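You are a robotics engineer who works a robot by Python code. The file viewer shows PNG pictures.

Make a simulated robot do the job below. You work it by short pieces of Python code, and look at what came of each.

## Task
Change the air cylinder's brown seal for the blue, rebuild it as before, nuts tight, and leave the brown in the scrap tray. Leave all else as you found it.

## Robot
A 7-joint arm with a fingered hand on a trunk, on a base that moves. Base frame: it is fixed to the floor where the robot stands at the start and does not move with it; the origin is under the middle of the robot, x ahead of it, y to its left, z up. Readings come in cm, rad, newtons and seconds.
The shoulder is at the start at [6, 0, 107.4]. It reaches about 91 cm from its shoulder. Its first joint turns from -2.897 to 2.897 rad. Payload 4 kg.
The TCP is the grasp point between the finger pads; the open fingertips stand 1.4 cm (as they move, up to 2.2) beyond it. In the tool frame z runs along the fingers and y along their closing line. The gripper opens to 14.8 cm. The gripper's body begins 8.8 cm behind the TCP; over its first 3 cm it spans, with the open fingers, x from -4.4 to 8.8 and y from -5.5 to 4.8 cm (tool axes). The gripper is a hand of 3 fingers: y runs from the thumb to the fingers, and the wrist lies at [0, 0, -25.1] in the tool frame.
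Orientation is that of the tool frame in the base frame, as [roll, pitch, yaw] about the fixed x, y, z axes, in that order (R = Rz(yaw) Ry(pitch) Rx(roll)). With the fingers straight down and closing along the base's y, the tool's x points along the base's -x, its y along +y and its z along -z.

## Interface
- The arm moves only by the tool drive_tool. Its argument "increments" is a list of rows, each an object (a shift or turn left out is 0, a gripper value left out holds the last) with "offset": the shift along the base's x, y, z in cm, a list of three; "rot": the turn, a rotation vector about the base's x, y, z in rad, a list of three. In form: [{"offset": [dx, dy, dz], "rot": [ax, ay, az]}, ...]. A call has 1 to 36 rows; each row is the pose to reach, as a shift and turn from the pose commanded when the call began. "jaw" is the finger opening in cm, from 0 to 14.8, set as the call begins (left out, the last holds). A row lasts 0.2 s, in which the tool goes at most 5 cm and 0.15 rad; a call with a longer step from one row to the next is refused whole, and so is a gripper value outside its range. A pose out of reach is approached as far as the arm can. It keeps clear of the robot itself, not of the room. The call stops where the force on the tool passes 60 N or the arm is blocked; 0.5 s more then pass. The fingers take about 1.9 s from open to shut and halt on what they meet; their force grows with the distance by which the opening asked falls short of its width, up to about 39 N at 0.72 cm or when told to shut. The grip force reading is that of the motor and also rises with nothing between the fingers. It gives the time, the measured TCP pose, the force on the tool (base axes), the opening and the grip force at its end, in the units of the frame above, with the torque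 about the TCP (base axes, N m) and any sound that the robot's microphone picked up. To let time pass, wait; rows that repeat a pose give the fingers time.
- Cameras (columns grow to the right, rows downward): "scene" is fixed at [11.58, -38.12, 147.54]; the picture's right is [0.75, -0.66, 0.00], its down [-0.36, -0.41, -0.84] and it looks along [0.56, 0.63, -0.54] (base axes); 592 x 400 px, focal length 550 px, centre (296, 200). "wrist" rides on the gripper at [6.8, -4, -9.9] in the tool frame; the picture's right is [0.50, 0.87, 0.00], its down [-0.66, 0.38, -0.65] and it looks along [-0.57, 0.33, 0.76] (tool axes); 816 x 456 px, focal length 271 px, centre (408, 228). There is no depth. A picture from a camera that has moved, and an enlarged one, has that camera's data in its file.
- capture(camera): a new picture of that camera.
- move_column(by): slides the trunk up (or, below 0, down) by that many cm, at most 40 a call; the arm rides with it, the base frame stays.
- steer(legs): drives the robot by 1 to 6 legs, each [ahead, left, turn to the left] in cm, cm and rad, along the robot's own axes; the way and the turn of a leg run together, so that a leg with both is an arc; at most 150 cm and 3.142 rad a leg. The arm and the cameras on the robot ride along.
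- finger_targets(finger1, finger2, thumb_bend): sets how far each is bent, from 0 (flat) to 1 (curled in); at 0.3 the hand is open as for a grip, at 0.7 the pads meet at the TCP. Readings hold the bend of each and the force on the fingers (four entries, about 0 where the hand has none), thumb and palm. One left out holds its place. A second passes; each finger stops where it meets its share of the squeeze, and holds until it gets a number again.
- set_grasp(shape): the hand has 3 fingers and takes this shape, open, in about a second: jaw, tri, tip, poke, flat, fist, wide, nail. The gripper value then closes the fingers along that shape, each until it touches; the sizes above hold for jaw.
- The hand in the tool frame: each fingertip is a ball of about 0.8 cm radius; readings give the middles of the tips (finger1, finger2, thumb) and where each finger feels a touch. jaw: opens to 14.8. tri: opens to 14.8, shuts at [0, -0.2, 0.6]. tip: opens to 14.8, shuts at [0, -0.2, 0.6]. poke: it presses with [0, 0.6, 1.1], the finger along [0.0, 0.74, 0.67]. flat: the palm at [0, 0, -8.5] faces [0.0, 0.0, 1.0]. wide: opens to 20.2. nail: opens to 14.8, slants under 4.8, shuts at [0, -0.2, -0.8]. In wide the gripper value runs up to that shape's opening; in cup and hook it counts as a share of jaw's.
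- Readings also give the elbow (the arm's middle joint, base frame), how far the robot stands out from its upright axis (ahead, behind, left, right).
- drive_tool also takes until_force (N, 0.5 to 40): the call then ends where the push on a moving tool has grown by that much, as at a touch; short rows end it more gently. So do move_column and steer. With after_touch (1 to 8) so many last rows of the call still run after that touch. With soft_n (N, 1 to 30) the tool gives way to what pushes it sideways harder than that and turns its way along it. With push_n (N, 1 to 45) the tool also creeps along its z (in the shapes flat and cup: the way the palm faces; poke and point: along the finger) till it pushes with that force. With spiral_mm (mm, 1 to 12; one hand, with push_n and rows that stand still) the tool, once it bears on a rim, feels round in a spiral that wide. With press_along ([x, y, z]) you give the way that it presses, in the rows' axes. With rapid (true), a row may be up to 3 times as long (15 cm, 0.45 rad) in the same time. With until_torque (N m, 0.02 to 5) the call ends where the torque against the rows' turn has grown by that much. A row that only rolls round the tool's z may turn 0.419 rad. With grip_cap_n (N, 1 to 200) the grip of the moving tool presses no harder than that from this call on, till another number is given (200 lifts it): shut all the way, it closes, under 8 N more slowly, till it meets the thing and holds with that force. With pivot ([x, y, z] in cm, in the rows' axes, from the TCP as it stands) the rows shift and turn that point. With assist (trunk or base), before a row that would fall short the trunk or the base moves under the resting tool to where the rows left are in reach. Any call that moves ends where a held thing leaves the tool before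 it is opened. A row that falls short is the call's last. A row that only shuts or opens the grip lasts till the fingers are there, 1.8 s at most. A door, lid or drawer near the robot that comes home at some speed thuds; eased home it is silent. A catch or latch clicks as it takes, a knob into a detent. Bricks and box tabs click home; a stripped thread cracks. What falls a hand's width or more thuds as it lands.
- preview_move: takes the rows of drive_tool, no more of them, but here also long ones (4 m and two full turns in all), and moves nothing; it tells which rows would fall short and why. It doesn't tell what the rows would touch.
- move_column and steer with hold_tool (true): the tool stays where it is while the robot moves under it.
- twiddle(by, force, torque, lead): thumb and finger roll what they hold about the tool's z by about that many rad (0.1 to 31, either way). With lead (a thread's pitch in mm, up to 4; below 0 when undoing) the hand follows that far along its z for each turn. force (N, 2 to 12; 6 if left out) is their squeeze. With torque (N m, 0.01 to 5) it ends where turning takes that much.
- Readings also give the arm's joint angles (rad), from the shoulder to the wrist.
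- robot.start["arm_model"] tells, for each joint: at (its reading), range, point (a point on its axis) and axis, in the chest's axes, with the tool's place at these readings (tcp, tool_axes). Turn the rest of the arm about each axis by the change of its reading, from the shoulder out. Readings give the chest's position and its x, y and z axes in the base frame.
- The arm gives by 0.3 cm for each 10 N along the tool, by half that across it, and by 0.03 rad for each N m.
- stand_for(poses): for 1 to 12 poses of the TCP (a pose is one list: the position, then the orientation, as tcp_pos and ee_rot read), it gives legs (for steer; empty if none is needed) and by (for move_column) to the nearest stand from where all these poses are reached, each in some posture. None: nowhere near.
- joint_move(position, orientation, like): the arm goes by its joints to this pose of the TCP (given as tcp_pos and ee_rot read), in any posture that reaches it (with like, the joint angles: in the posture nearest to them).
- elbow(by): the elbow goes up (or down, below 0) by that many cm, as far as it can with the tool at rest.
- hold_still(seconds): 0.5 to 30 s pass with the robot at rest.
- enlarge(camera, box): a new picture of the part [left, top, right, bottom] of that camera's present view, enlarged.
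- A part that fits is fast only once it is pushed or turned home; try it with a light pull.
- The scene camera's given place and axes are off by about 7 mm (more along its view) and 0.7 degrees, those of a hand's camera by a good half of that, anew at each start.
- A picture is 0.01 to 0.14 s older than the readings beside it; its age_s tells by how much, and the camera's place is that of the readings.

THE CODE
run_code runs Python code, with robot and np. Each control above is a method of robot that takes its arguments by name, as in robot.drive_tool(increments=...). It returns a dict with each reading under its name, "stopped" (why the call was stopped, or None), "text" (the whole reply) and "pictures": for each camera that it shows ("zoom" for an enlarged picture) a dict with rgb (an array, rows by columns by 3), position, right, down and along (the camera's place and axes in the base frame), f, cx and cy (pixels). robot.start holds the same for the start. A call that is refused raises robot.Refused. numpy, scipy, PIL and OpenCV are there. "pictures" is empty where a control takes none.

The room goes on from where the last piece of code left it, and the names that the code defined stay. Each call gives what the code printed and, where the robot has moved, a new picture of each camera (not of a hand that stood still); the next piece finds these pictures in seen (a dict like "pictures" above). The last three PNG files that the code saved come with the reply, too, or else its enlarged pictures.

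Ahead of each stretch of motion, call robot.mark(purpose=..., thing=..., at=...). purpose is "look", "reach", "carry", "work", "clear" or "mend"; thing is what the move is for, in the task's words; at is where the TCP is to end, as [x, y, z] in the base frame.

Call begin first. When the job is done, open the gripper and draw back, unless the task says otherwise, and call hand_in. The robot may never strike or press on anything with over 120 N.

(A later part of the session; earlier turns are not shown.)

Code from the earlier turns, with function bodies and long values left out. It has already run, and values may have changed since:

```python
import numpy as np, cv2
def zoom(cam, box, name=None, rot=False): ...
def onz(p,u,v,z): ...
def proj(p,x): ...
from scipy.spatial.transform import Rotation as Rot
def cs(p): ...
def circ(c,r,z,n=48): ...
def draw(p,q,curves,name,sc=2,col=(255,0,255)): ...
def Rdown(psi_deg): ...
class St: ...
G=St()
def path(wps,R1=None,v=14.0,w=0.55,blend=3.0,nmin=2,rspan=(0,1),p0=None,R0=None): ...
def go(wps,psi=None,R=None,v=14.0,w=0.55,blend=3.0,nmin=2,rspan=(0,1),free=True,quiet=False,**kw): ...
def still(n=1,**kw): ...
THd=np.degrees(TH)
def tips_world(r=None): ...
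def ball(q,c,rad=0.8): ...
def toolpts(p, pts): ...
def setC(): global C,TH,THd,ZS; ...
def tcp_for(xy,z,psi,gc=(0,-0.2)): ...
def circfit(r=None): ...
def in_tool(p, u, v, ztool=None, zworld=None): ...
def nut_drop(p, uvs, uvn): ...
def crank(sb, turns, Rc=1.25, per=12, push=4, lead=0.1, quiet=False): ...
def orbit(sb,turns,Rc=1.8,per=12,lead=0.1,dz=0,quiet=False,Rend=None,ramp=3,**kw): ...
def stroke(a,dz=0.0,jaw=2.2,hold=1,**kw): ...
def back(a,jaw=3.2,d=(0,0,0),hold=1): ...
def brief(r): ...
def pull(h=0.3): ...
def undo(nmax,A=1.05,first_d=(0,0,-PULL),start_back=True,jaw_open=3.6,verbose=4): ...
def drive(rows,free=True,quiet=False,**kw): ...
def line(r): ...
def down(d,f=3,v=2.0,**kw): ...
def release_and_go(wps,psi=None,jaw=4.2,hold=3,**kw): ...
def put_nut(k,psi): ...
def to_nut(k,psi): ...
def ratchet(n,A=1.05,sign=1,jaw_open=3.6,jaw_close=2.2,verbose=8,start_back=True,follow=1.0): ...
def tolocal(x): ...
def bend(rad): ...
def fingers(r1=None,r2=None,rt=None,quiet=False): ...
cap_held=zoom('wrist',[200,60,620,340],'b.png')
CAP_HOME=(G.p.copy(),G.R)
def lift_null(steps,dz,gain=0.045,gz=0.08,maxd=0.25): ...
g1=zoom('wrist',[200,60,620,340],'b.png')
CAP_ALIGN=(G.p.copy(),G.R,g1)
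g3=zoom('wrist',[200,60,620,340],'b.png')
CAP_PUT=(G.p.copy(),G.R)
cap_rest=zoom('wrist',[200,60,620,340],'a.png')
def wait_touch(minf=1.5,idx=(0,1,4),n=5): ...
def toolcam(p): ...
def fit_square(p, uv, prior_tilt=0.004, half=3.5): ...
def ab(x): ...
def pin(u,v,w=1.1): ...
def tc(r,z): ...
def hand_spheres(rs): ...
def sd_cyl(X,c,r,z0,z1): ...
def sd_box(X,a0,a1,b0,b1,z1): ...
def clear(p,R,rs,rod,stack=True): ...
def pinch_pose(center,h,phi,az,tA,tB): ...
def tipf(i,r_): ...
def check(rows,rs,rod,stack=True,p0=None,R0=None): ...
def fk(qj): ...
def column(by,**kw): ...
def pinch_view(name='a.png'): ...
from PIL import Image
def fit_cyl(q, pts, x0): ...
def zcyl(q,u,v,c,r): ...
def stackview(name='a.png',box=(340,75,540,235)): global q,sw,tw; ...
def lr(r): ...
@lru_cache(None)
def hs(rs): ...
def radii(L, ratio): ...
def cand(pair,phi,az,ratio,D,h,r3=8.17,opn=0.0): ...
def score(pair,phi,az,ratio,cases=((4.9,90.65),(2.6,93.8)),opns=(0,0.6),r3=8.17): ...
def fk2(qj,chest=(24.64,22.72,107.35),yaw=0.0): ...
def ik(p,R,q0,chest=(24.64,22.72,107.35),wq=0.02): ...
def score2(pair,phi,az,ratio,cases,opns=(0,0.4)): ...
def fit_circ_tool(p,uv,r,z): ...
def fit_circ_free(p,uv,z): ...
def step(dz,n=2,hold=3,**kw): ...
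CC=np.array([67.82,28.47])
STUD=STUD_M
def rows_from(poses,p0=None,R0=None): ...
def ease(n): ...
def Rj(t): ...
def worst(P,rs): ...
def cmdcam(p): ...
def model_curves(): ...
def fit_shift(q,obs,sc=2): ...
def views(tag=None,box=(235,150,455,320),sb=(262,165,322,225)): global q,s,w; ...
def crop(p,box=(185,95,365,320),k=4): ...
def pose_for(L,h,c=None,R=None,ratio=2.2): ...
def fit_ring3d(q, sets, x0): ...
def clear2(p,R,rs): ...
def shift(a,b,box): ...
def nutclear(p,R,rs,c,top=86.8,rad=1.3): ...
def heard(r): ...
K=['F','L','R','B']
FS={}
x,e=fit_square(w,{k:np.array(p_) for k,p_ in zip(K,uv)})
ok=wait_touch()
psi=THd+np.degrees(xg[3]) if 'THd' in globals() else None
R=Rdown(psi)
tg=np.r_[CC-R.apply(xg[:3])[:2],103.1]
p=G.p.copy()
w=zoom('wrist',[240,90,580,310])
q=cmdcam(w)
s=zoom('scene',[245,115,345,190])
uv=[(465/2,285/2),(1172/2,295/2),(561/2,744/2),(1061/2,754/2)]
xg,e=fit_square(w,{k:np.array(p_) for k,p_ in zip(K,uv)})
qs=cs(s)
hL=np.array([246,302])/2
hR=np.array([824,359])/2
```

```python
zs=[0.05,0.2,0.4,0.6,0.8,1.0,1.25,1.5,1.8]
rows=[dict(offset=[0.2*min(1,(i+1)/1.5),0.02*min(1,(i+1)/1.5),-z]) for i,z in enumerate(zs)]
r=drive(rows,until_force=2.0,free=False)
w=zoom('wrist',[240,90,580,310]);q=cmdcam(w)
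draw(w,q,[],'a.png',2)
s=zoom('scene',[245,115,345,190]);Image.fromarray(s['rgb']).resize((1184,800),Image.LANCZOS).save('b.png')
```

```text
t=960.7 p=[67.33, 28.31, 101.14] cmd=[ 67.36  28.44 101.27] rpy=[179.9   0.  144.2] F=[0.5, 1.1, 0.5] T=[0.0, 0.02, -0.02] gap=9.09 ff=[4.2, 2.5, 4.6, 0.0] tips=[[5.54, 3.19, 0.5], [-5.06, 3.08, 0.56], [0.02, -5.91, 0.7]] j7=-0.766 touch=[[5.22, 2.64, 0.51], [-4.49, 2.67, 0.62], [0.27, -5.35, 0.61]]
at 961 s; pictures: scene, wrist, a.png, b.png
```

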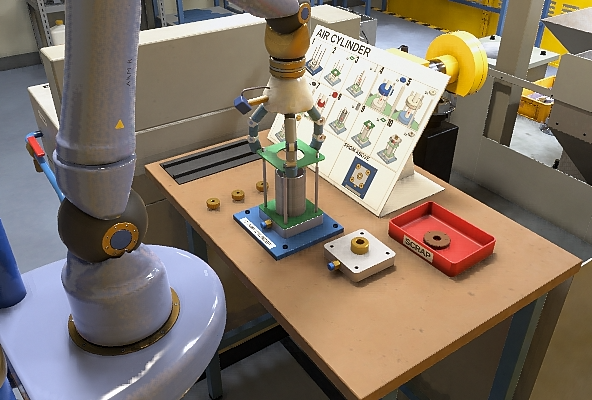

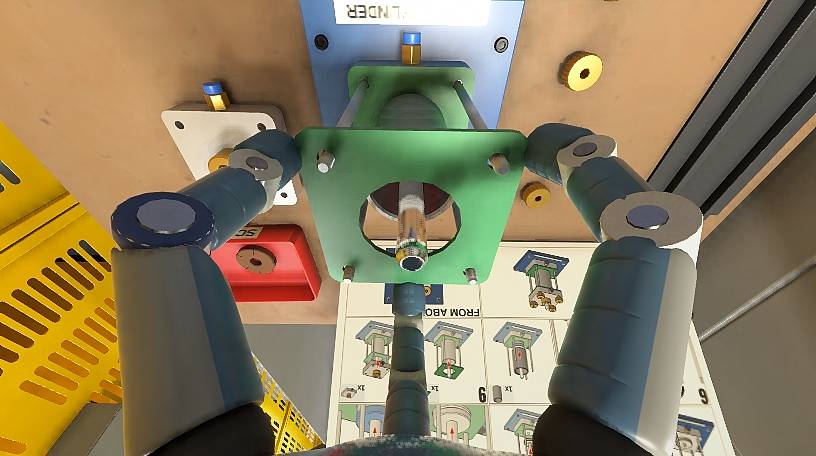

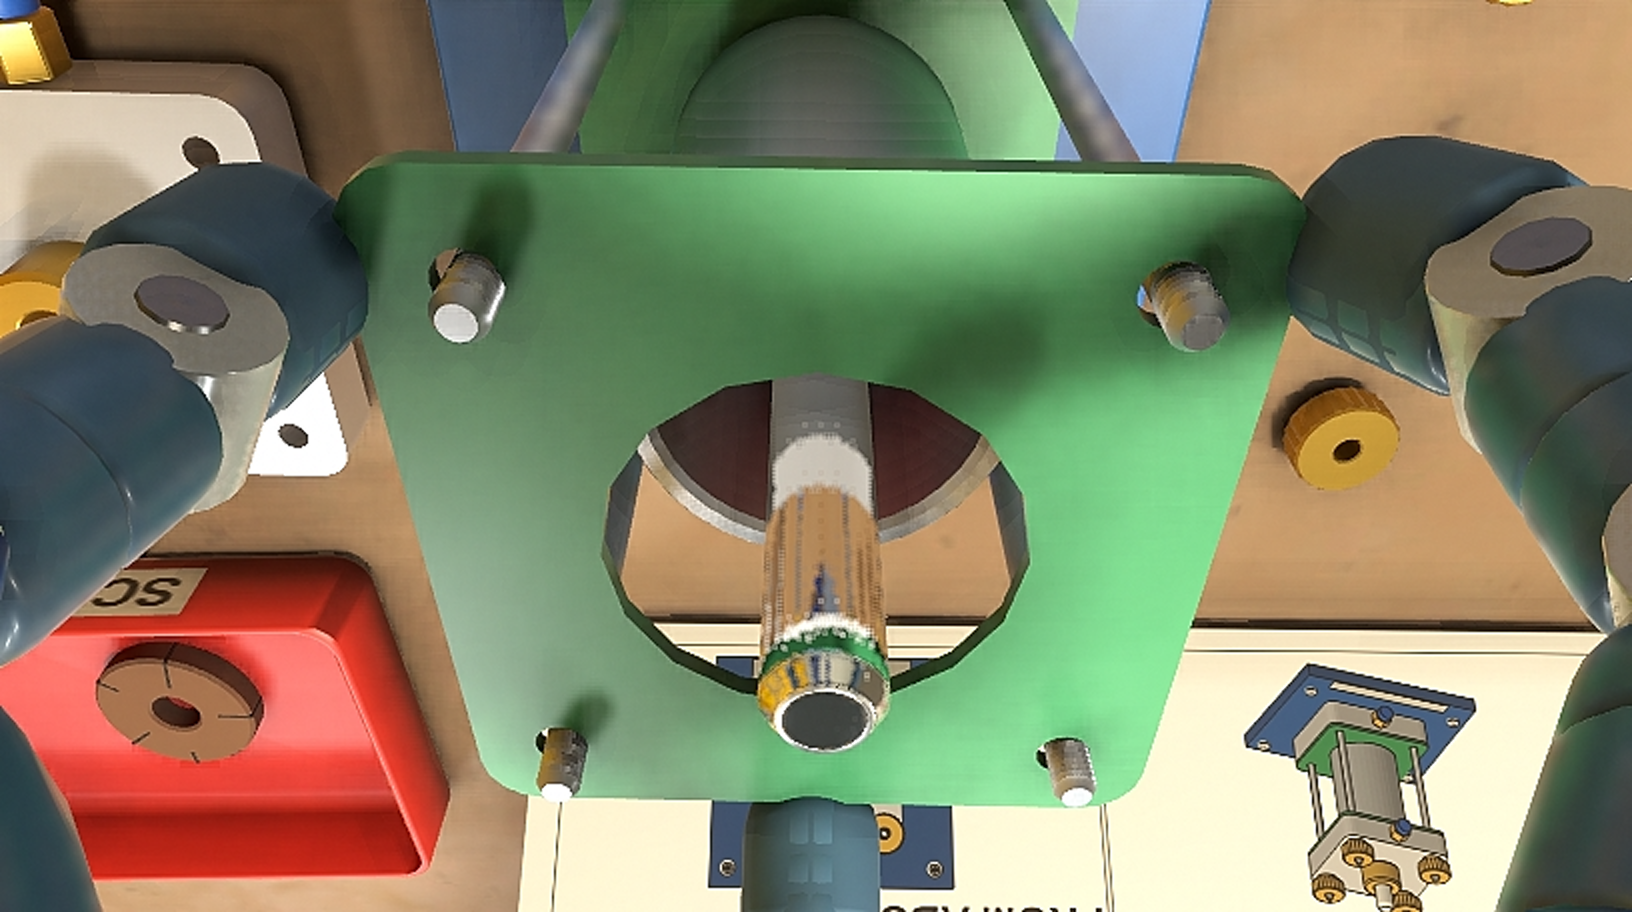

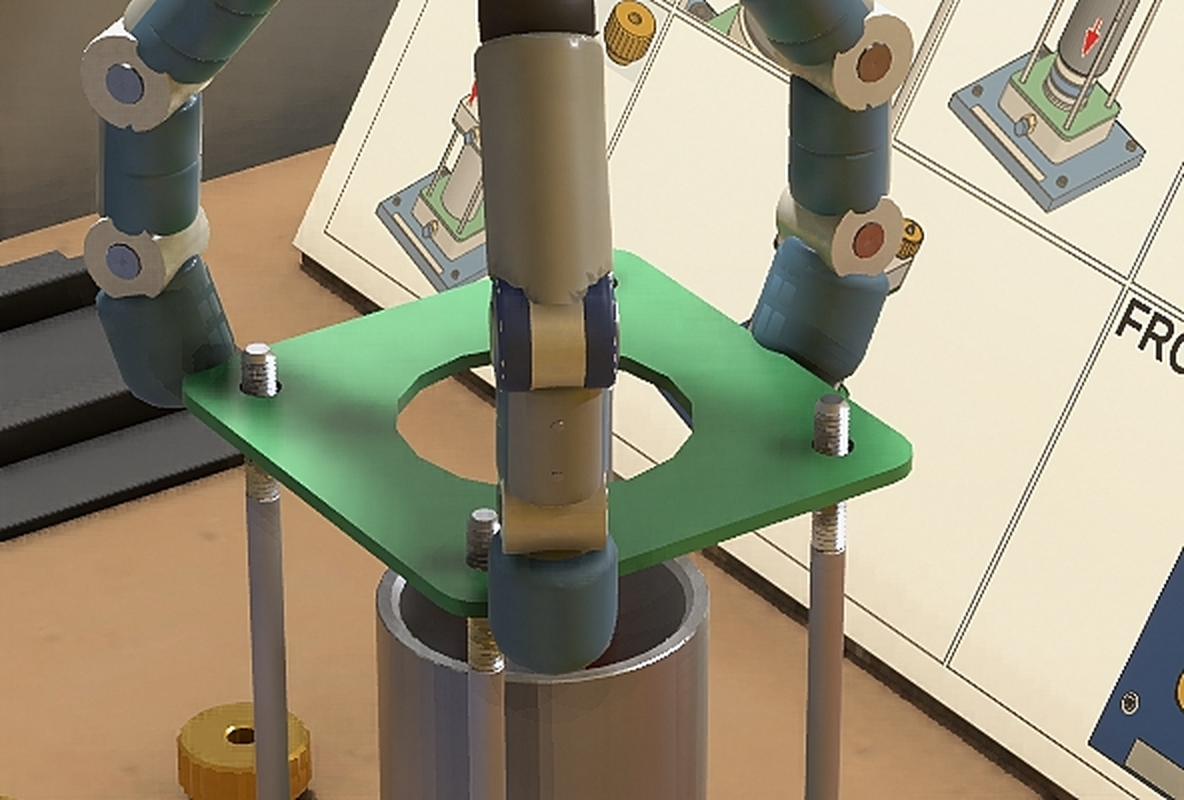

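```python
n=10
rows=[dict(offset=[0.0,0.05*min(1,(i+1)/2),-3.2*(i+1)/n]) for i in range(n)]
r=drive(rows,until_force=2.5,free=False)
w=zoom('wrist',[240,90,580,310]);q=cmdcam(w)
draw(w,q,[],'a.png',2)
s=zoom('scene',[245,125,345,200]);Image.fromarray(s['rgb']).resize((1184,800),Image.LANCZOS).save('b.png')
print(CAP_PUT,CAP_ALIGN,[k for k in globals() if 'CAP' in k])
Image.fromarray(np.vstack([np.hstack([cap_held['rgb'],g1['rgb']]),np.hstack([g3['rgb'] if g3['rgb'].shape==g1['rgb'].shape else g1['rgb']*0,cap_rest['rgb']])])).save('c.png')
for k in ('cap_held','g0','g1','g2','g3','cap_rest'): print(k,globals()[k]['f'],globals()[k]['cx'],globals()[k]['cy'],globals()[k]['position'],globals()[k]['rgb'].shape)
```

```text
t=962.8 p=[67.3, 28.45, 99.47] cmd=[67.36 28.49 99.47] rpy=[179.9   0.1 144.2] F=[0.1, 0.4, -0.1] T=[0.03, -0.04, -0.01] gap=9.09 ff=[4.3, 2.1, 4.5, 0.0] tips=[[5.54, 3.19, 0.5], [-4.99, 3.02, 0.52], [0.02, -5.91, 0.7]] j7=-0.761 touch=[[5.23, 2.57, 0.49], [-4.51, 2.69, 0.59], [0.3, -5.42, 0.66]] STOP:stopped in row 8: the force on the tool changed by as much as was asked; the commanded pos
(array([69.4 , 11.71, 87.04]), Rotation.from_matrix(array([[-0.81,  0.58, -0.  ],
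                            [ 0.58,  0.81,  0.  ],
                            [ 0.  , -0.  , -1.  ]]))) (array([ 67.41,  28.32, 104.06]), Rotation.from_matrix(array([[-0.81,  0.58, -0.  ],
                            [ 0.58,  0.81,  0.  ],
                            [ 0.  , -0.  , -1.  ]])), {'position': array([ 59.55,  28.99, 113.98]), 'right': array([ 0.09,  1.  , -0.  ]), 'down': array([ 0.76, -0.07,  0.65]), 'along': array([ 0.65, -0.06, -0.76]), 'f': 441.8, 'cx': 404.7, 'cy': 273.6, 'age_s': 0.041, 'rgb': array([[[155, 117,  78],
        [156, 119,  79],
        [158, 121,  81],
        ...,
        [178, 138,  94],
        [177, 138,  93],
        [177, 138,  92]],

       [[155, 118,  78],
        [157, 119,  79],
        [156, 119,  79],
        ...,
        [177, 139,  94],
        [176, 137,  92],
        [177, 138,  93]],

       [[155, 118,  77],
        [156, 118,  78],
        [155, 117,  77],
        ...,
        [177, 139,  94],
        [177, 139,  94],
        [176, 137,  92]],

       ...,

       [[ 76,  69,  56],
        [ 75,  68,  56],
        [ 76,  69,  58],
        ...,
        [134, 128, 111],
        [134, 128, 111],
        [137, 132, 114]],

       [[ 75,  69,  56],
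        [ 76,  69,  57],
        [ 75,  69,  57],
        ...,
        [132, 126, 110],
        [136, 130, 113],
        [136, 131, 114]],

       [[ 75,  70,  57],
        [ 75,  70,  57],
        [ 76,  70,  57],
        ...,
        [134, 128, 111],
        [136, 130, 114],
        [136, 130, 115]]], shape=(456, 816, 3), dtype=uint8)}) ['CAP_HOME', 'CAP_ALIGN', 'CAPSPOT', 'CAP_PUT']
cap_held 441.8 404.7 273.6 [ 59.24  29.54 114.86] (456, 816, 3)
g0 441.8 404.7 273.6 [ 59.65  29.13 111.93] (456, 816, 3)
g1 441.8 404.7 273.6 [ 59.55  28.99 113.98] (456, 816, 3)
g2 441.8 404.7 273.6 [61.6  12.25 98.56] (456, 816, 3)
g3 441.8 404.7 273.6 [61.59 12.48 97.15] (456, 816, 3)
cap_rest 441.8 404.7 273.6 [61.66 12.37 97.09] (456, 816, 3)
at 963 s; pictures: scene, wrist, a.png, b.png, c.png
```

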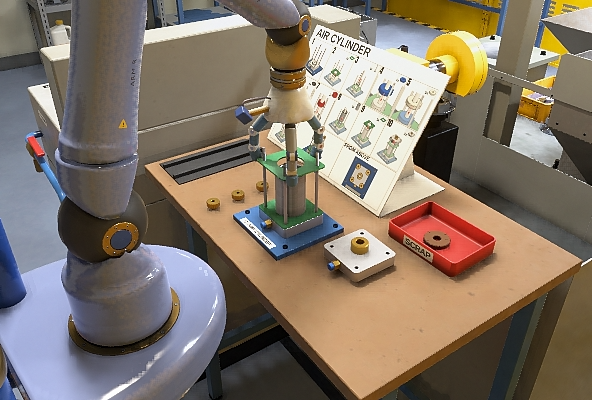

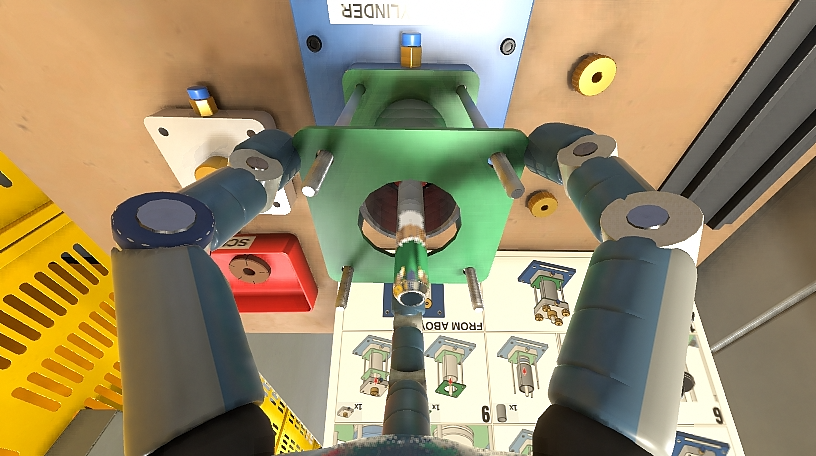

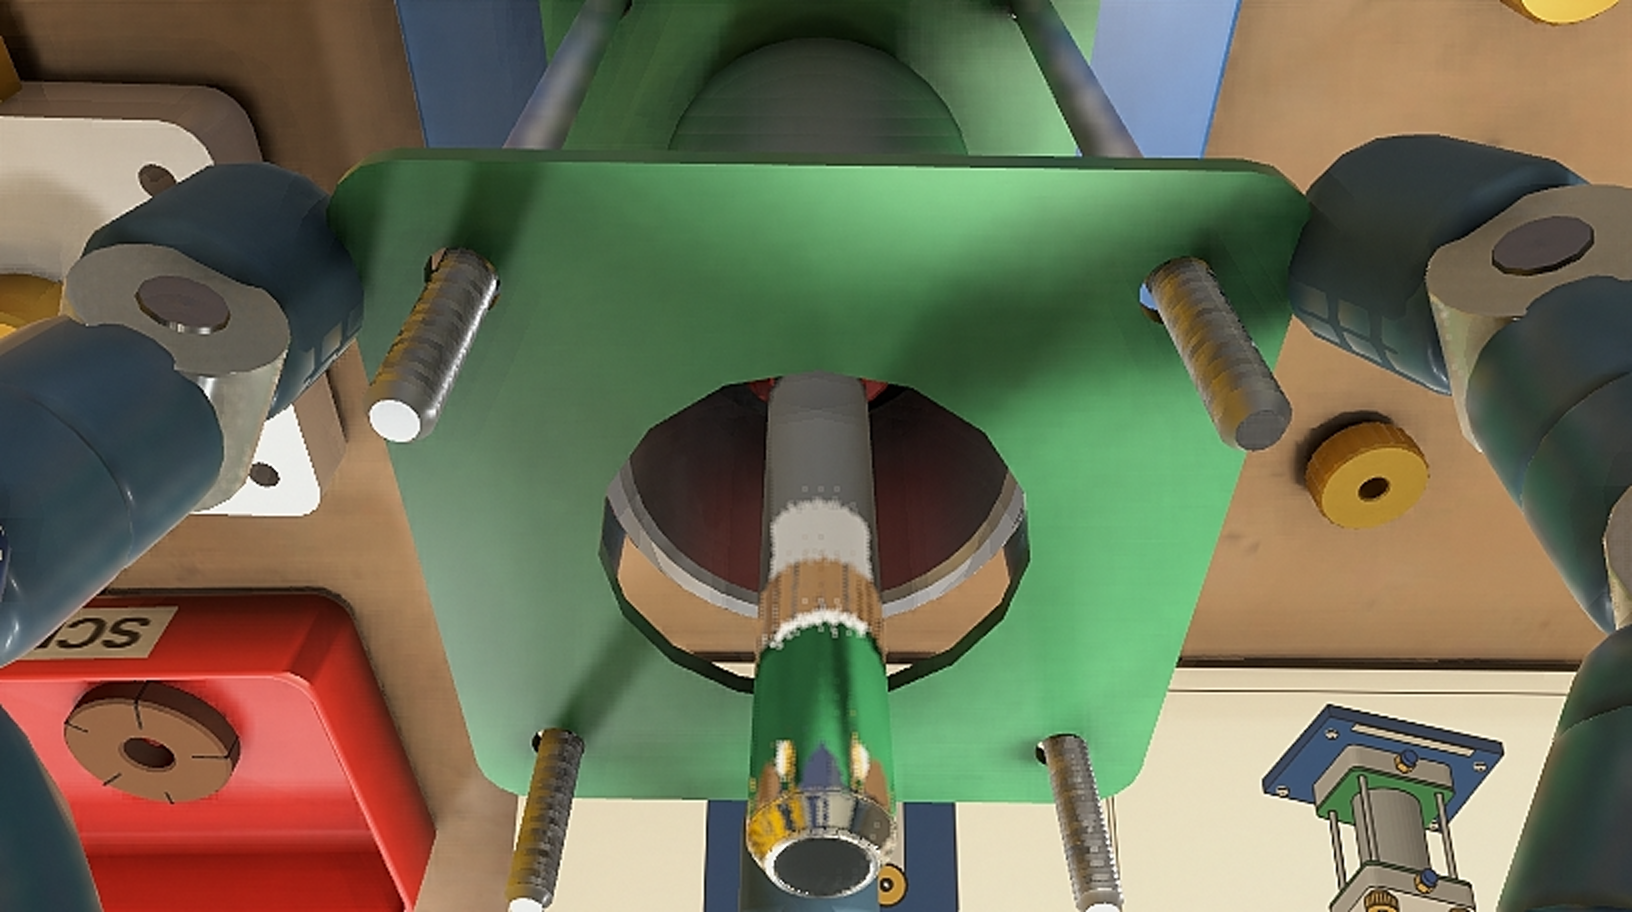

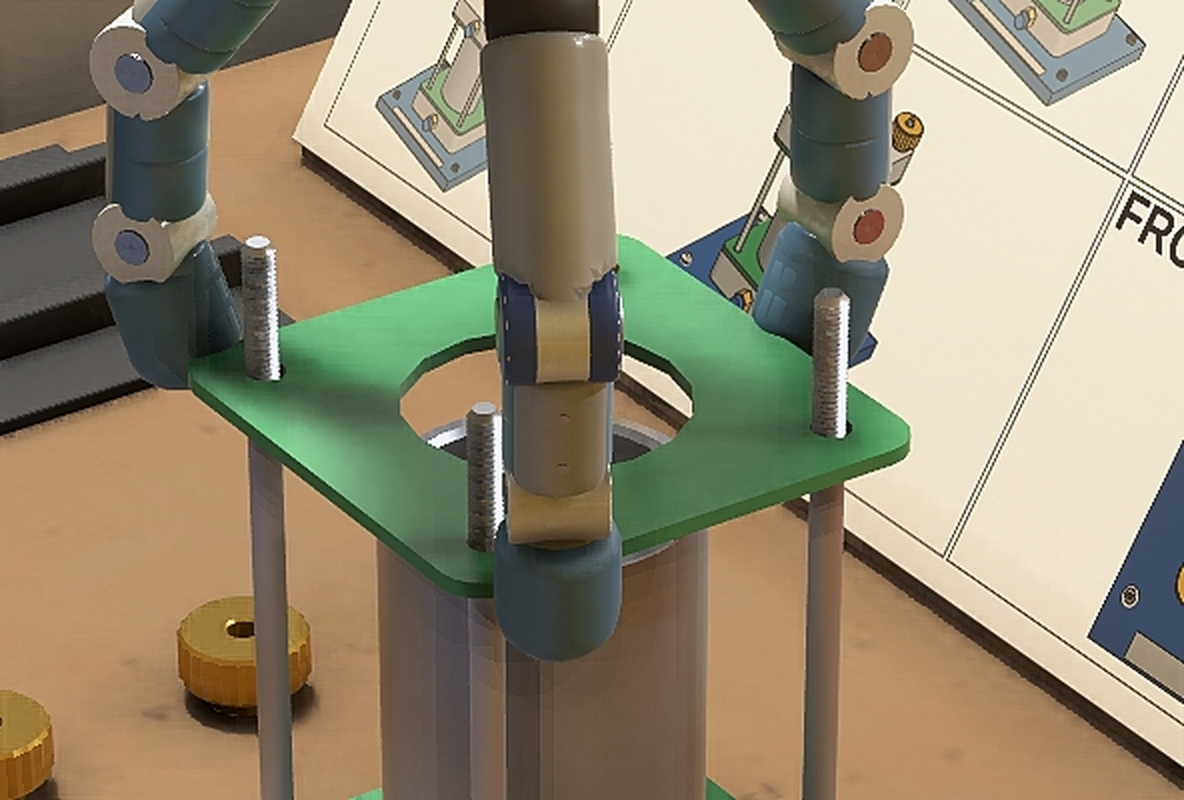

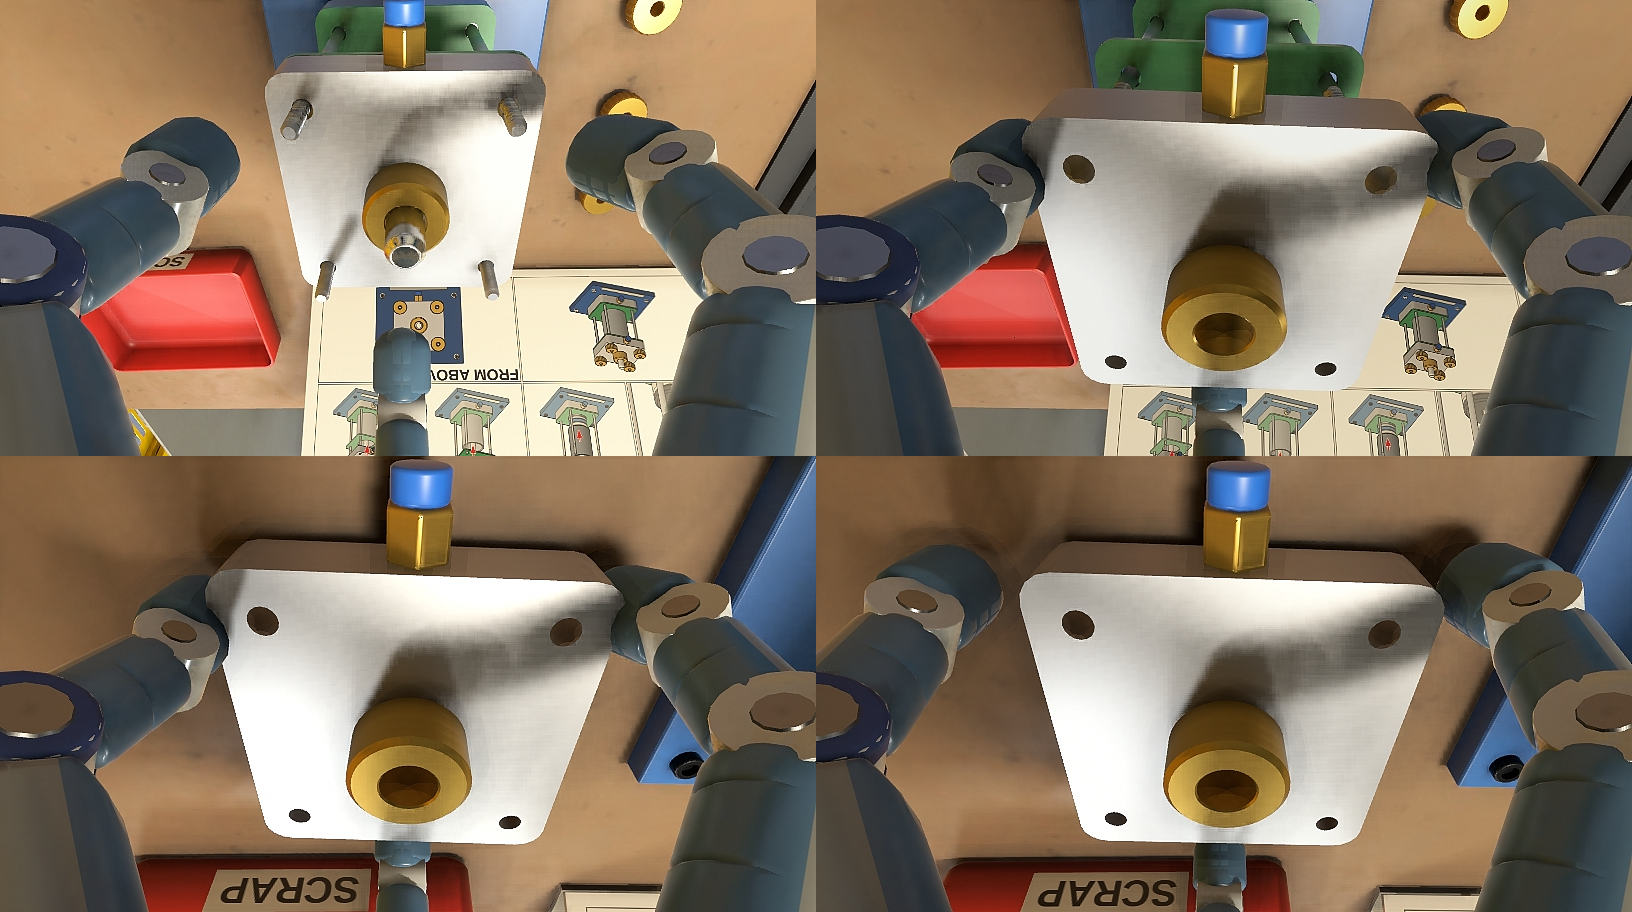

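```python
zs=[0.0,0.15,0.35,0.6,0.85,1.1,1.3,1.5]
rows=[dict(offset=[-0.05,0.1,-z]) for i,z in enumerate(zs)]
r=drive(rows,until_force=2.5,free=False)
w=zoom('wrist',[240,90,580,310]);q=cmdcam(w)
draw(w,q,[],'a.png',2)
s=zoom('scene',[245,125,345,200]);Image.fromarray(s['rgb']).resize((1184,800),Image.LANCZOS).save('b.png')
```

```text
t=965.1 p=[67.27, 28.57, 97.96] cmd=[67.31 28.59 97.97] rpy=[179.9   0.1 144.3] F=[1.5, -1.3, 0.2] T=[0.03, -0.03, 0.02] gap=9.11 ff=[4.2, 2.5, 5.1, 0.0] tips=[[5.54, 3.19, 0.5], [-4.99, 3.02, 0.52], [0.02, -5.91, 0.7]] j7=-0.752 touch=[[5.24, 2.62, 0.46], [-4.47, 2.69, 0.63], [0.3, -5.42, 0.65]] STOP:stopped in row 8: the force on the tool changed by as much as was asked; the commanded pos
at 965 s; pictures: scene, wrist, a.png, b.png
```

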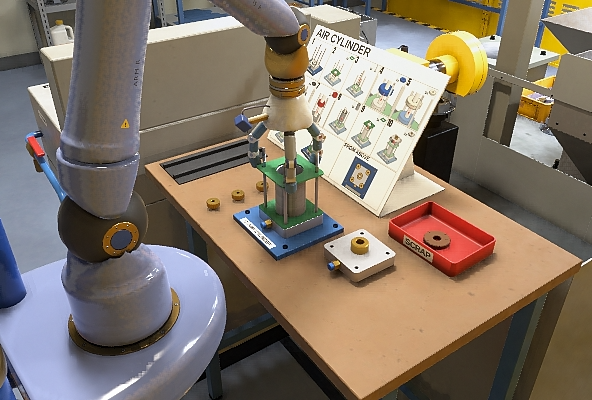

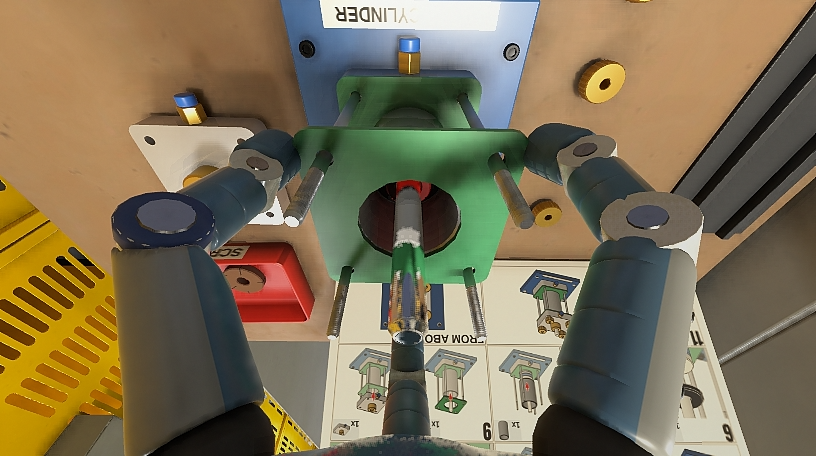

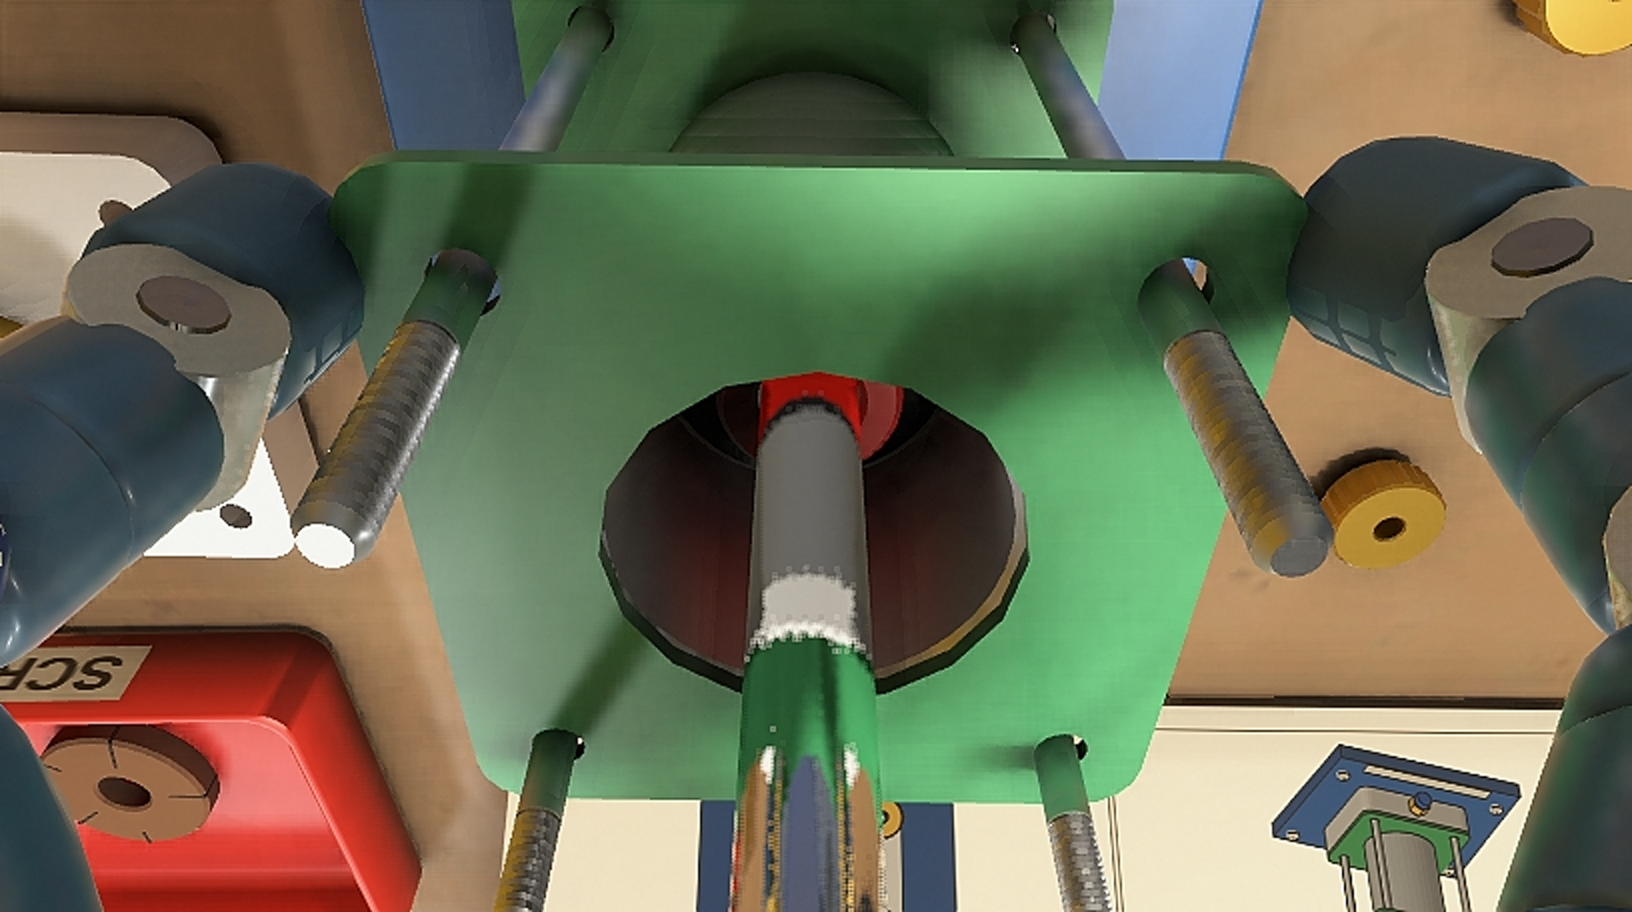

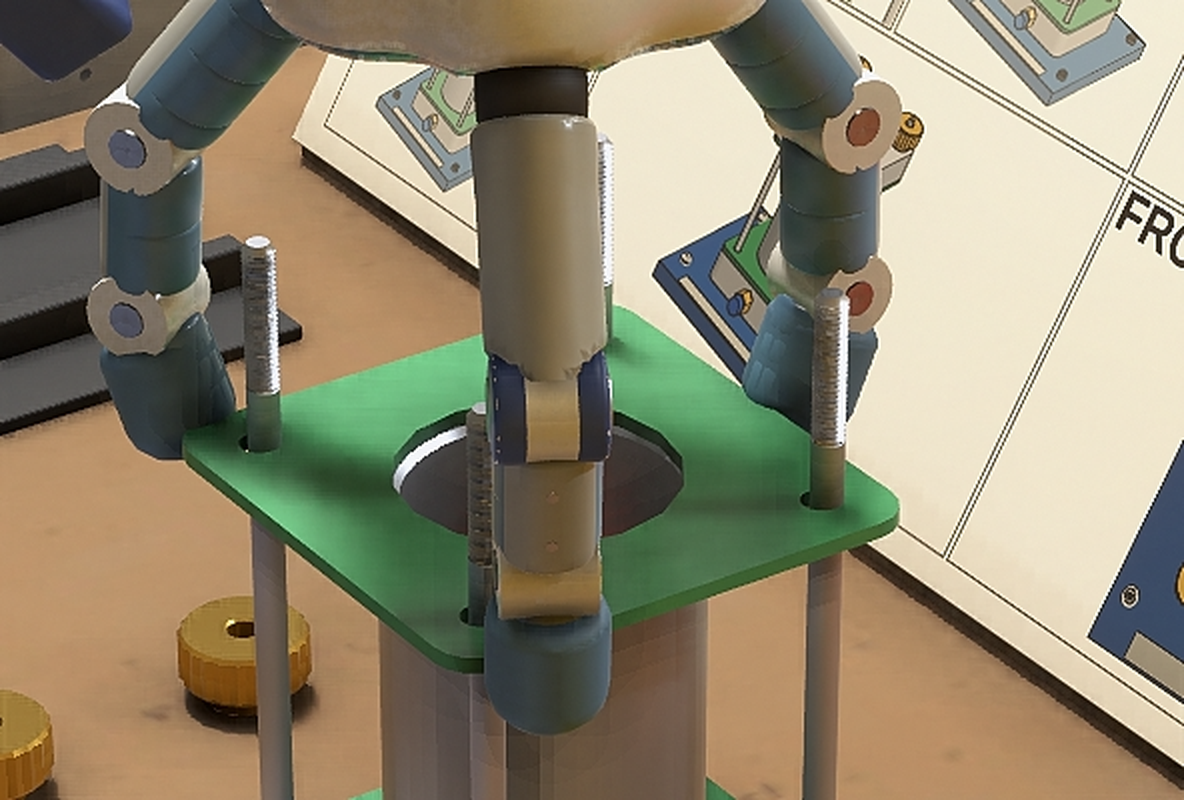

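```python
r=drive([dict(offset=[0.05,-0.05,0])],free=False,quiet=True)
robot.mark(purpose='clear',thing='top gasket',at=[67.35,28.5,106.0])
r=still(2,jaw=12.8,free=False,quiet=True);print(line(r))
cp=CAP_PUT[0].copy()+[0,0.25,0]
robot.mark(purpose='reach',thing='cap',at=[float(x) for x in cp])
p=G.p.copy()
wps=[[p[0],p[1],107.3],[cp[0],cp[1],106.0],[cp[0],cp[1],90.5]]
rows=path(wps,CAP_PUT[1],v=13,blend=[2.2,4])
poses=[(G.p+np.array(x['offset']),Rot.from_rotvec(x['rot'])*G.R) for x in rows]
print(worst(poses[3:],(7.2,7.2,7.2)))
r=drive(rows,grip_cap_n=200)
w=zoom('wrist',[200,60,620,340]);q=cmdcam(w)
Image.fromarray(w['rgb']).resize((1632,912),Image.LANCZOS).save('a.png')
s=zoom('scene',[245,125,345,200]);Image.fromarray(s['rgb']).resize((1184,800),Image.LANCZOS).save('b.png')
```

```text
t=967.1 p=[67.27, 28.41, 98.14] cmd=[67.36 28.54 97.97] rpy=[179.9   0.1 144.2] F=[-0.2, -0.2, -0.2] T=[0.02, 0.03, 0.01] gap=12.69 ff=[0.1, 0.0, 0.0, 0.0] tips=[[6.21, 3.56, 0.53], [-6.06, 3.61, 0.56], [-0.01, -7.21, 0.62]] j7=-0.754 mean force=[0.51, 0.2, -0.4]
{'rod': (2.5, 'f0l2'), 'cap': (1.39, 'f2l2'), 'tray': (2.31, 'f1l2'), 'plate': (2.86, 'f0l2')}
t=970.6 p=[69.16, 11.77, 90.48] cmd=[69.32 11.9  90.49] rpy=[179.8   0.  144.3] F=[-0.6, -0.2, 0.4] T=[0.0, 0.03, -0.01] gap=12.73 ff=[0.0, 0.0, 0.0, 0.1] tips=[[6.21, 3.56, 0.53], [-6.16, 3.62, 0.62], [-0.01, -7.21, 0.62]] j7=-1.229
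at 971 s; pictures: scene, wrist, a.png, b.png
```

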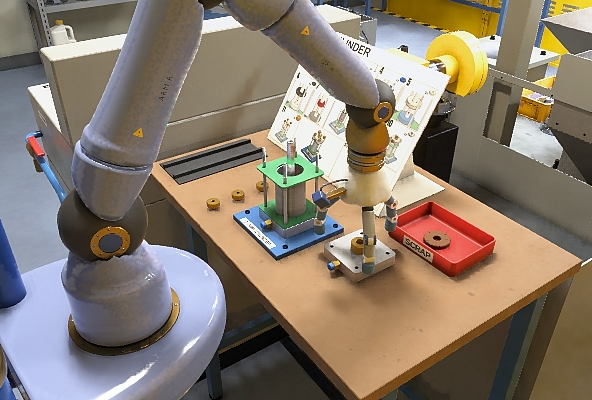

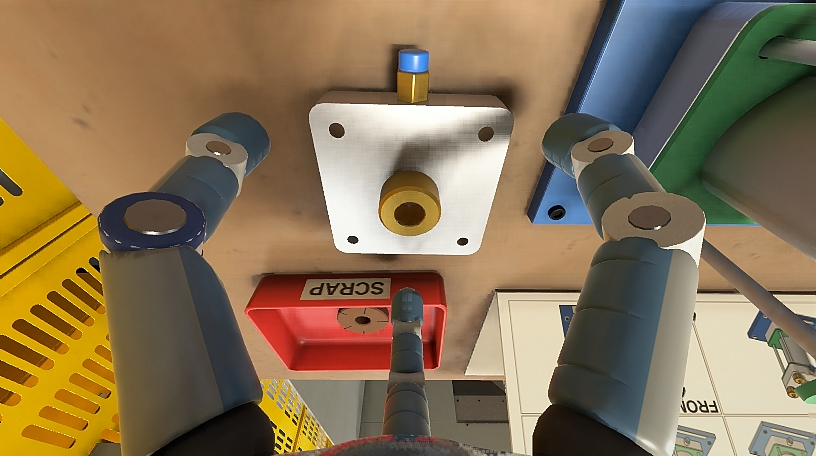

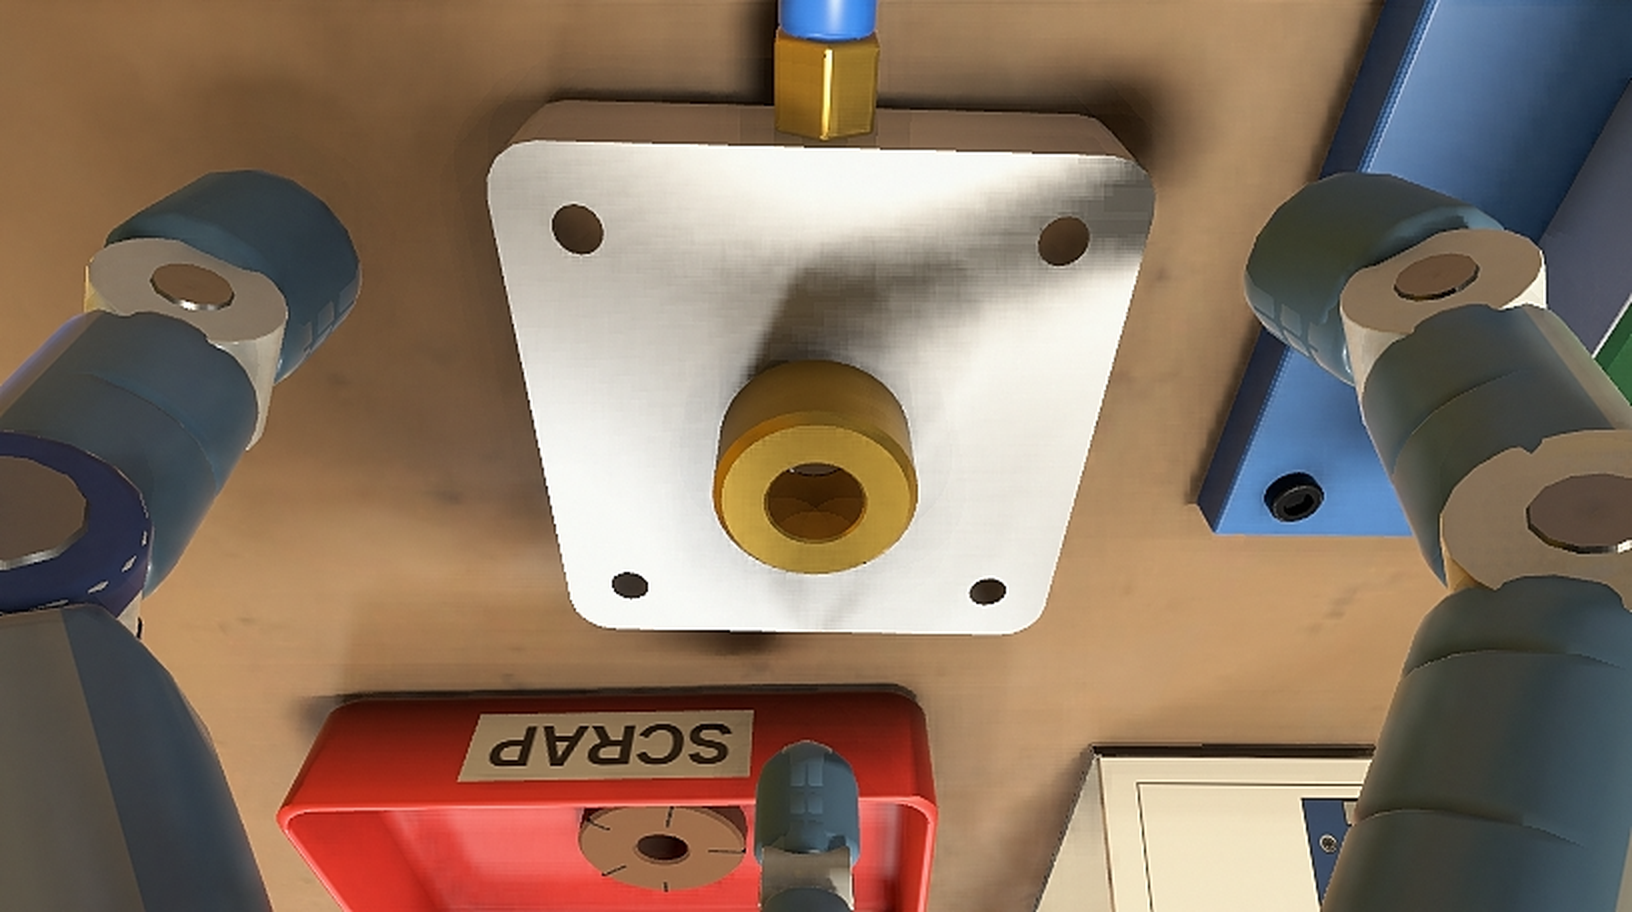

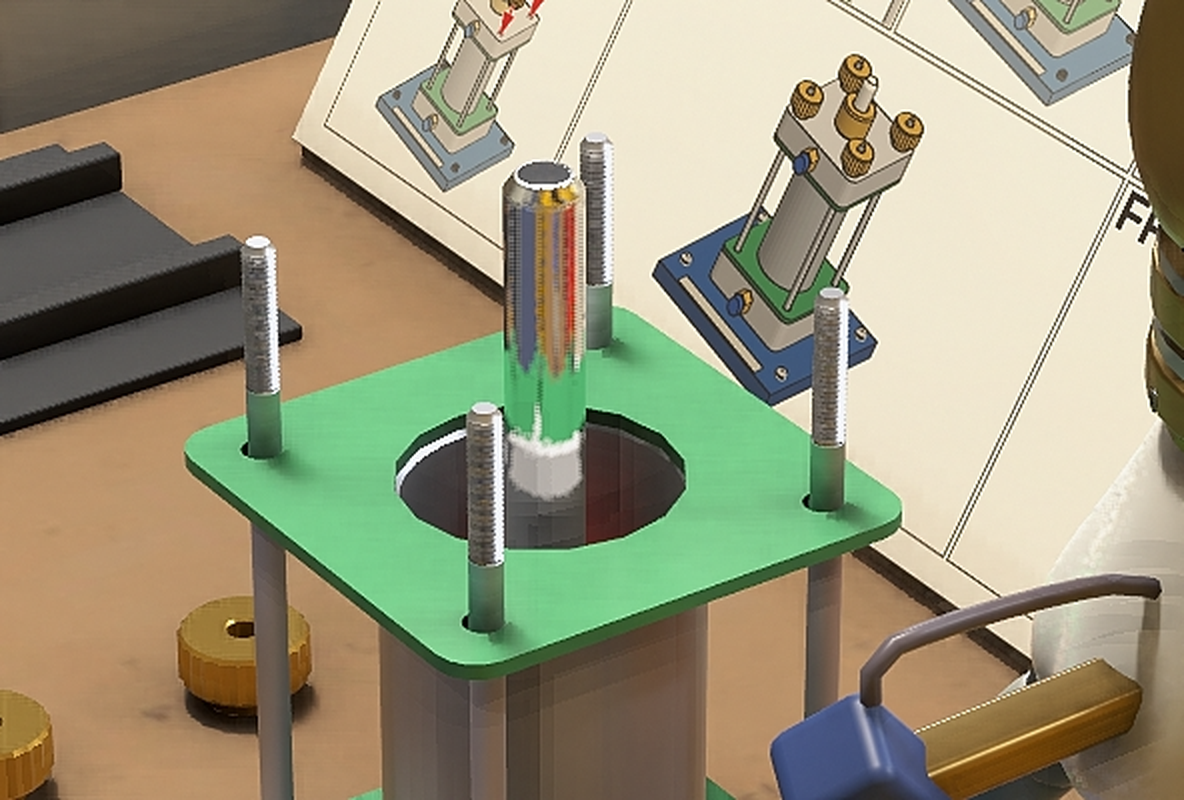

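```python
uv=[(577/2,229/2),(1063/2,241/2),(630/2,585/2),(987/2,591/2)]
for nm,pic,uv_ in (('now',w,uv),('g1',g1,[(263,169),(565,180),(300,362),(510,369)]),('g3',g3,[(262,621-456),(566,632-456),(300,815-456),(510,822-456)]),('rest',cap_rest,[(1078-816,624-456),(1384-816,634-456),(1115-816,818-456),(1326-816,823-456)])):
    x,e=fit_square(pic,{k:np.array(p_) for k,p_ in zip(K,uv_)});FS[nm]=x;print(nm,x[:3],np.degrees(x[3:]),e)
print(CAP_HOME)
```

```text
now [-0.19  0.28  2.66] [151.49  -0.     0.  ] 0.12617828882173399
g1 [-0.19  0.33 -0.73] [152.07  -0.3   -0.11] 1.7896464668174872
g3 [-0.11  0.28 -0.7 ] [152.06  -0.25  -0.02] 1.4815262896693184
rest [-0.11  0.3  -0.78] [152.14  -0.06  -0.05] 0.44039197434801736
(array([66.82, 28.59, 98.71]), Rotation.from_matrix(array([[-0.81,  0.59, -0.  ],
                            [ 0.59,  0.81,  0.  ],
                            [ 0.  , -0.  , -1.  ]])))
at 971 s; pictures: none, as the robot has not moved
```

```python
capw=G.p+G.R.apply(FS['now'][:3]);print('cap top centre',capw)
R=Rot.from_euler('z',np.radians(-1.4))*G.R
tgt=capw-R.apply([-0.48,0.27,-0.75]);print(tgt)
r=go([[tgt[0],tgt[1],G.p[2]-1.0],tgt],R=R,v=4,blend=0.6,rspan=(0,0.5),until_force=4)
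w=zoom('wrist',[200,60,620,340]);Image.fromarray(w['rgb']).resize((1632,912),Image.LANCZOS).save('a.png')
```

```text
cap top centre [69.64 12.02 87.83]
[69.1  12.09 87.08]
t=972.4 p=[69.06, 12.04, 87.19] cmd=[69.09 12.08 87.11] rpy=[179.8  -0.1 143.1] F=[0.0, 0.3, -0.3] T=[0.01, -0.01, -0.04] gap=12.73 ff=[0.0, 0.0, 0.1, 0.0] tips=[[6.21, 3.56, 0.53], [-6.16, 3.62, 0.62], [-0.01, -7.21, 0.62]] j7=-1.206
at 972 s; pictures: scene, wrist, a.png
```

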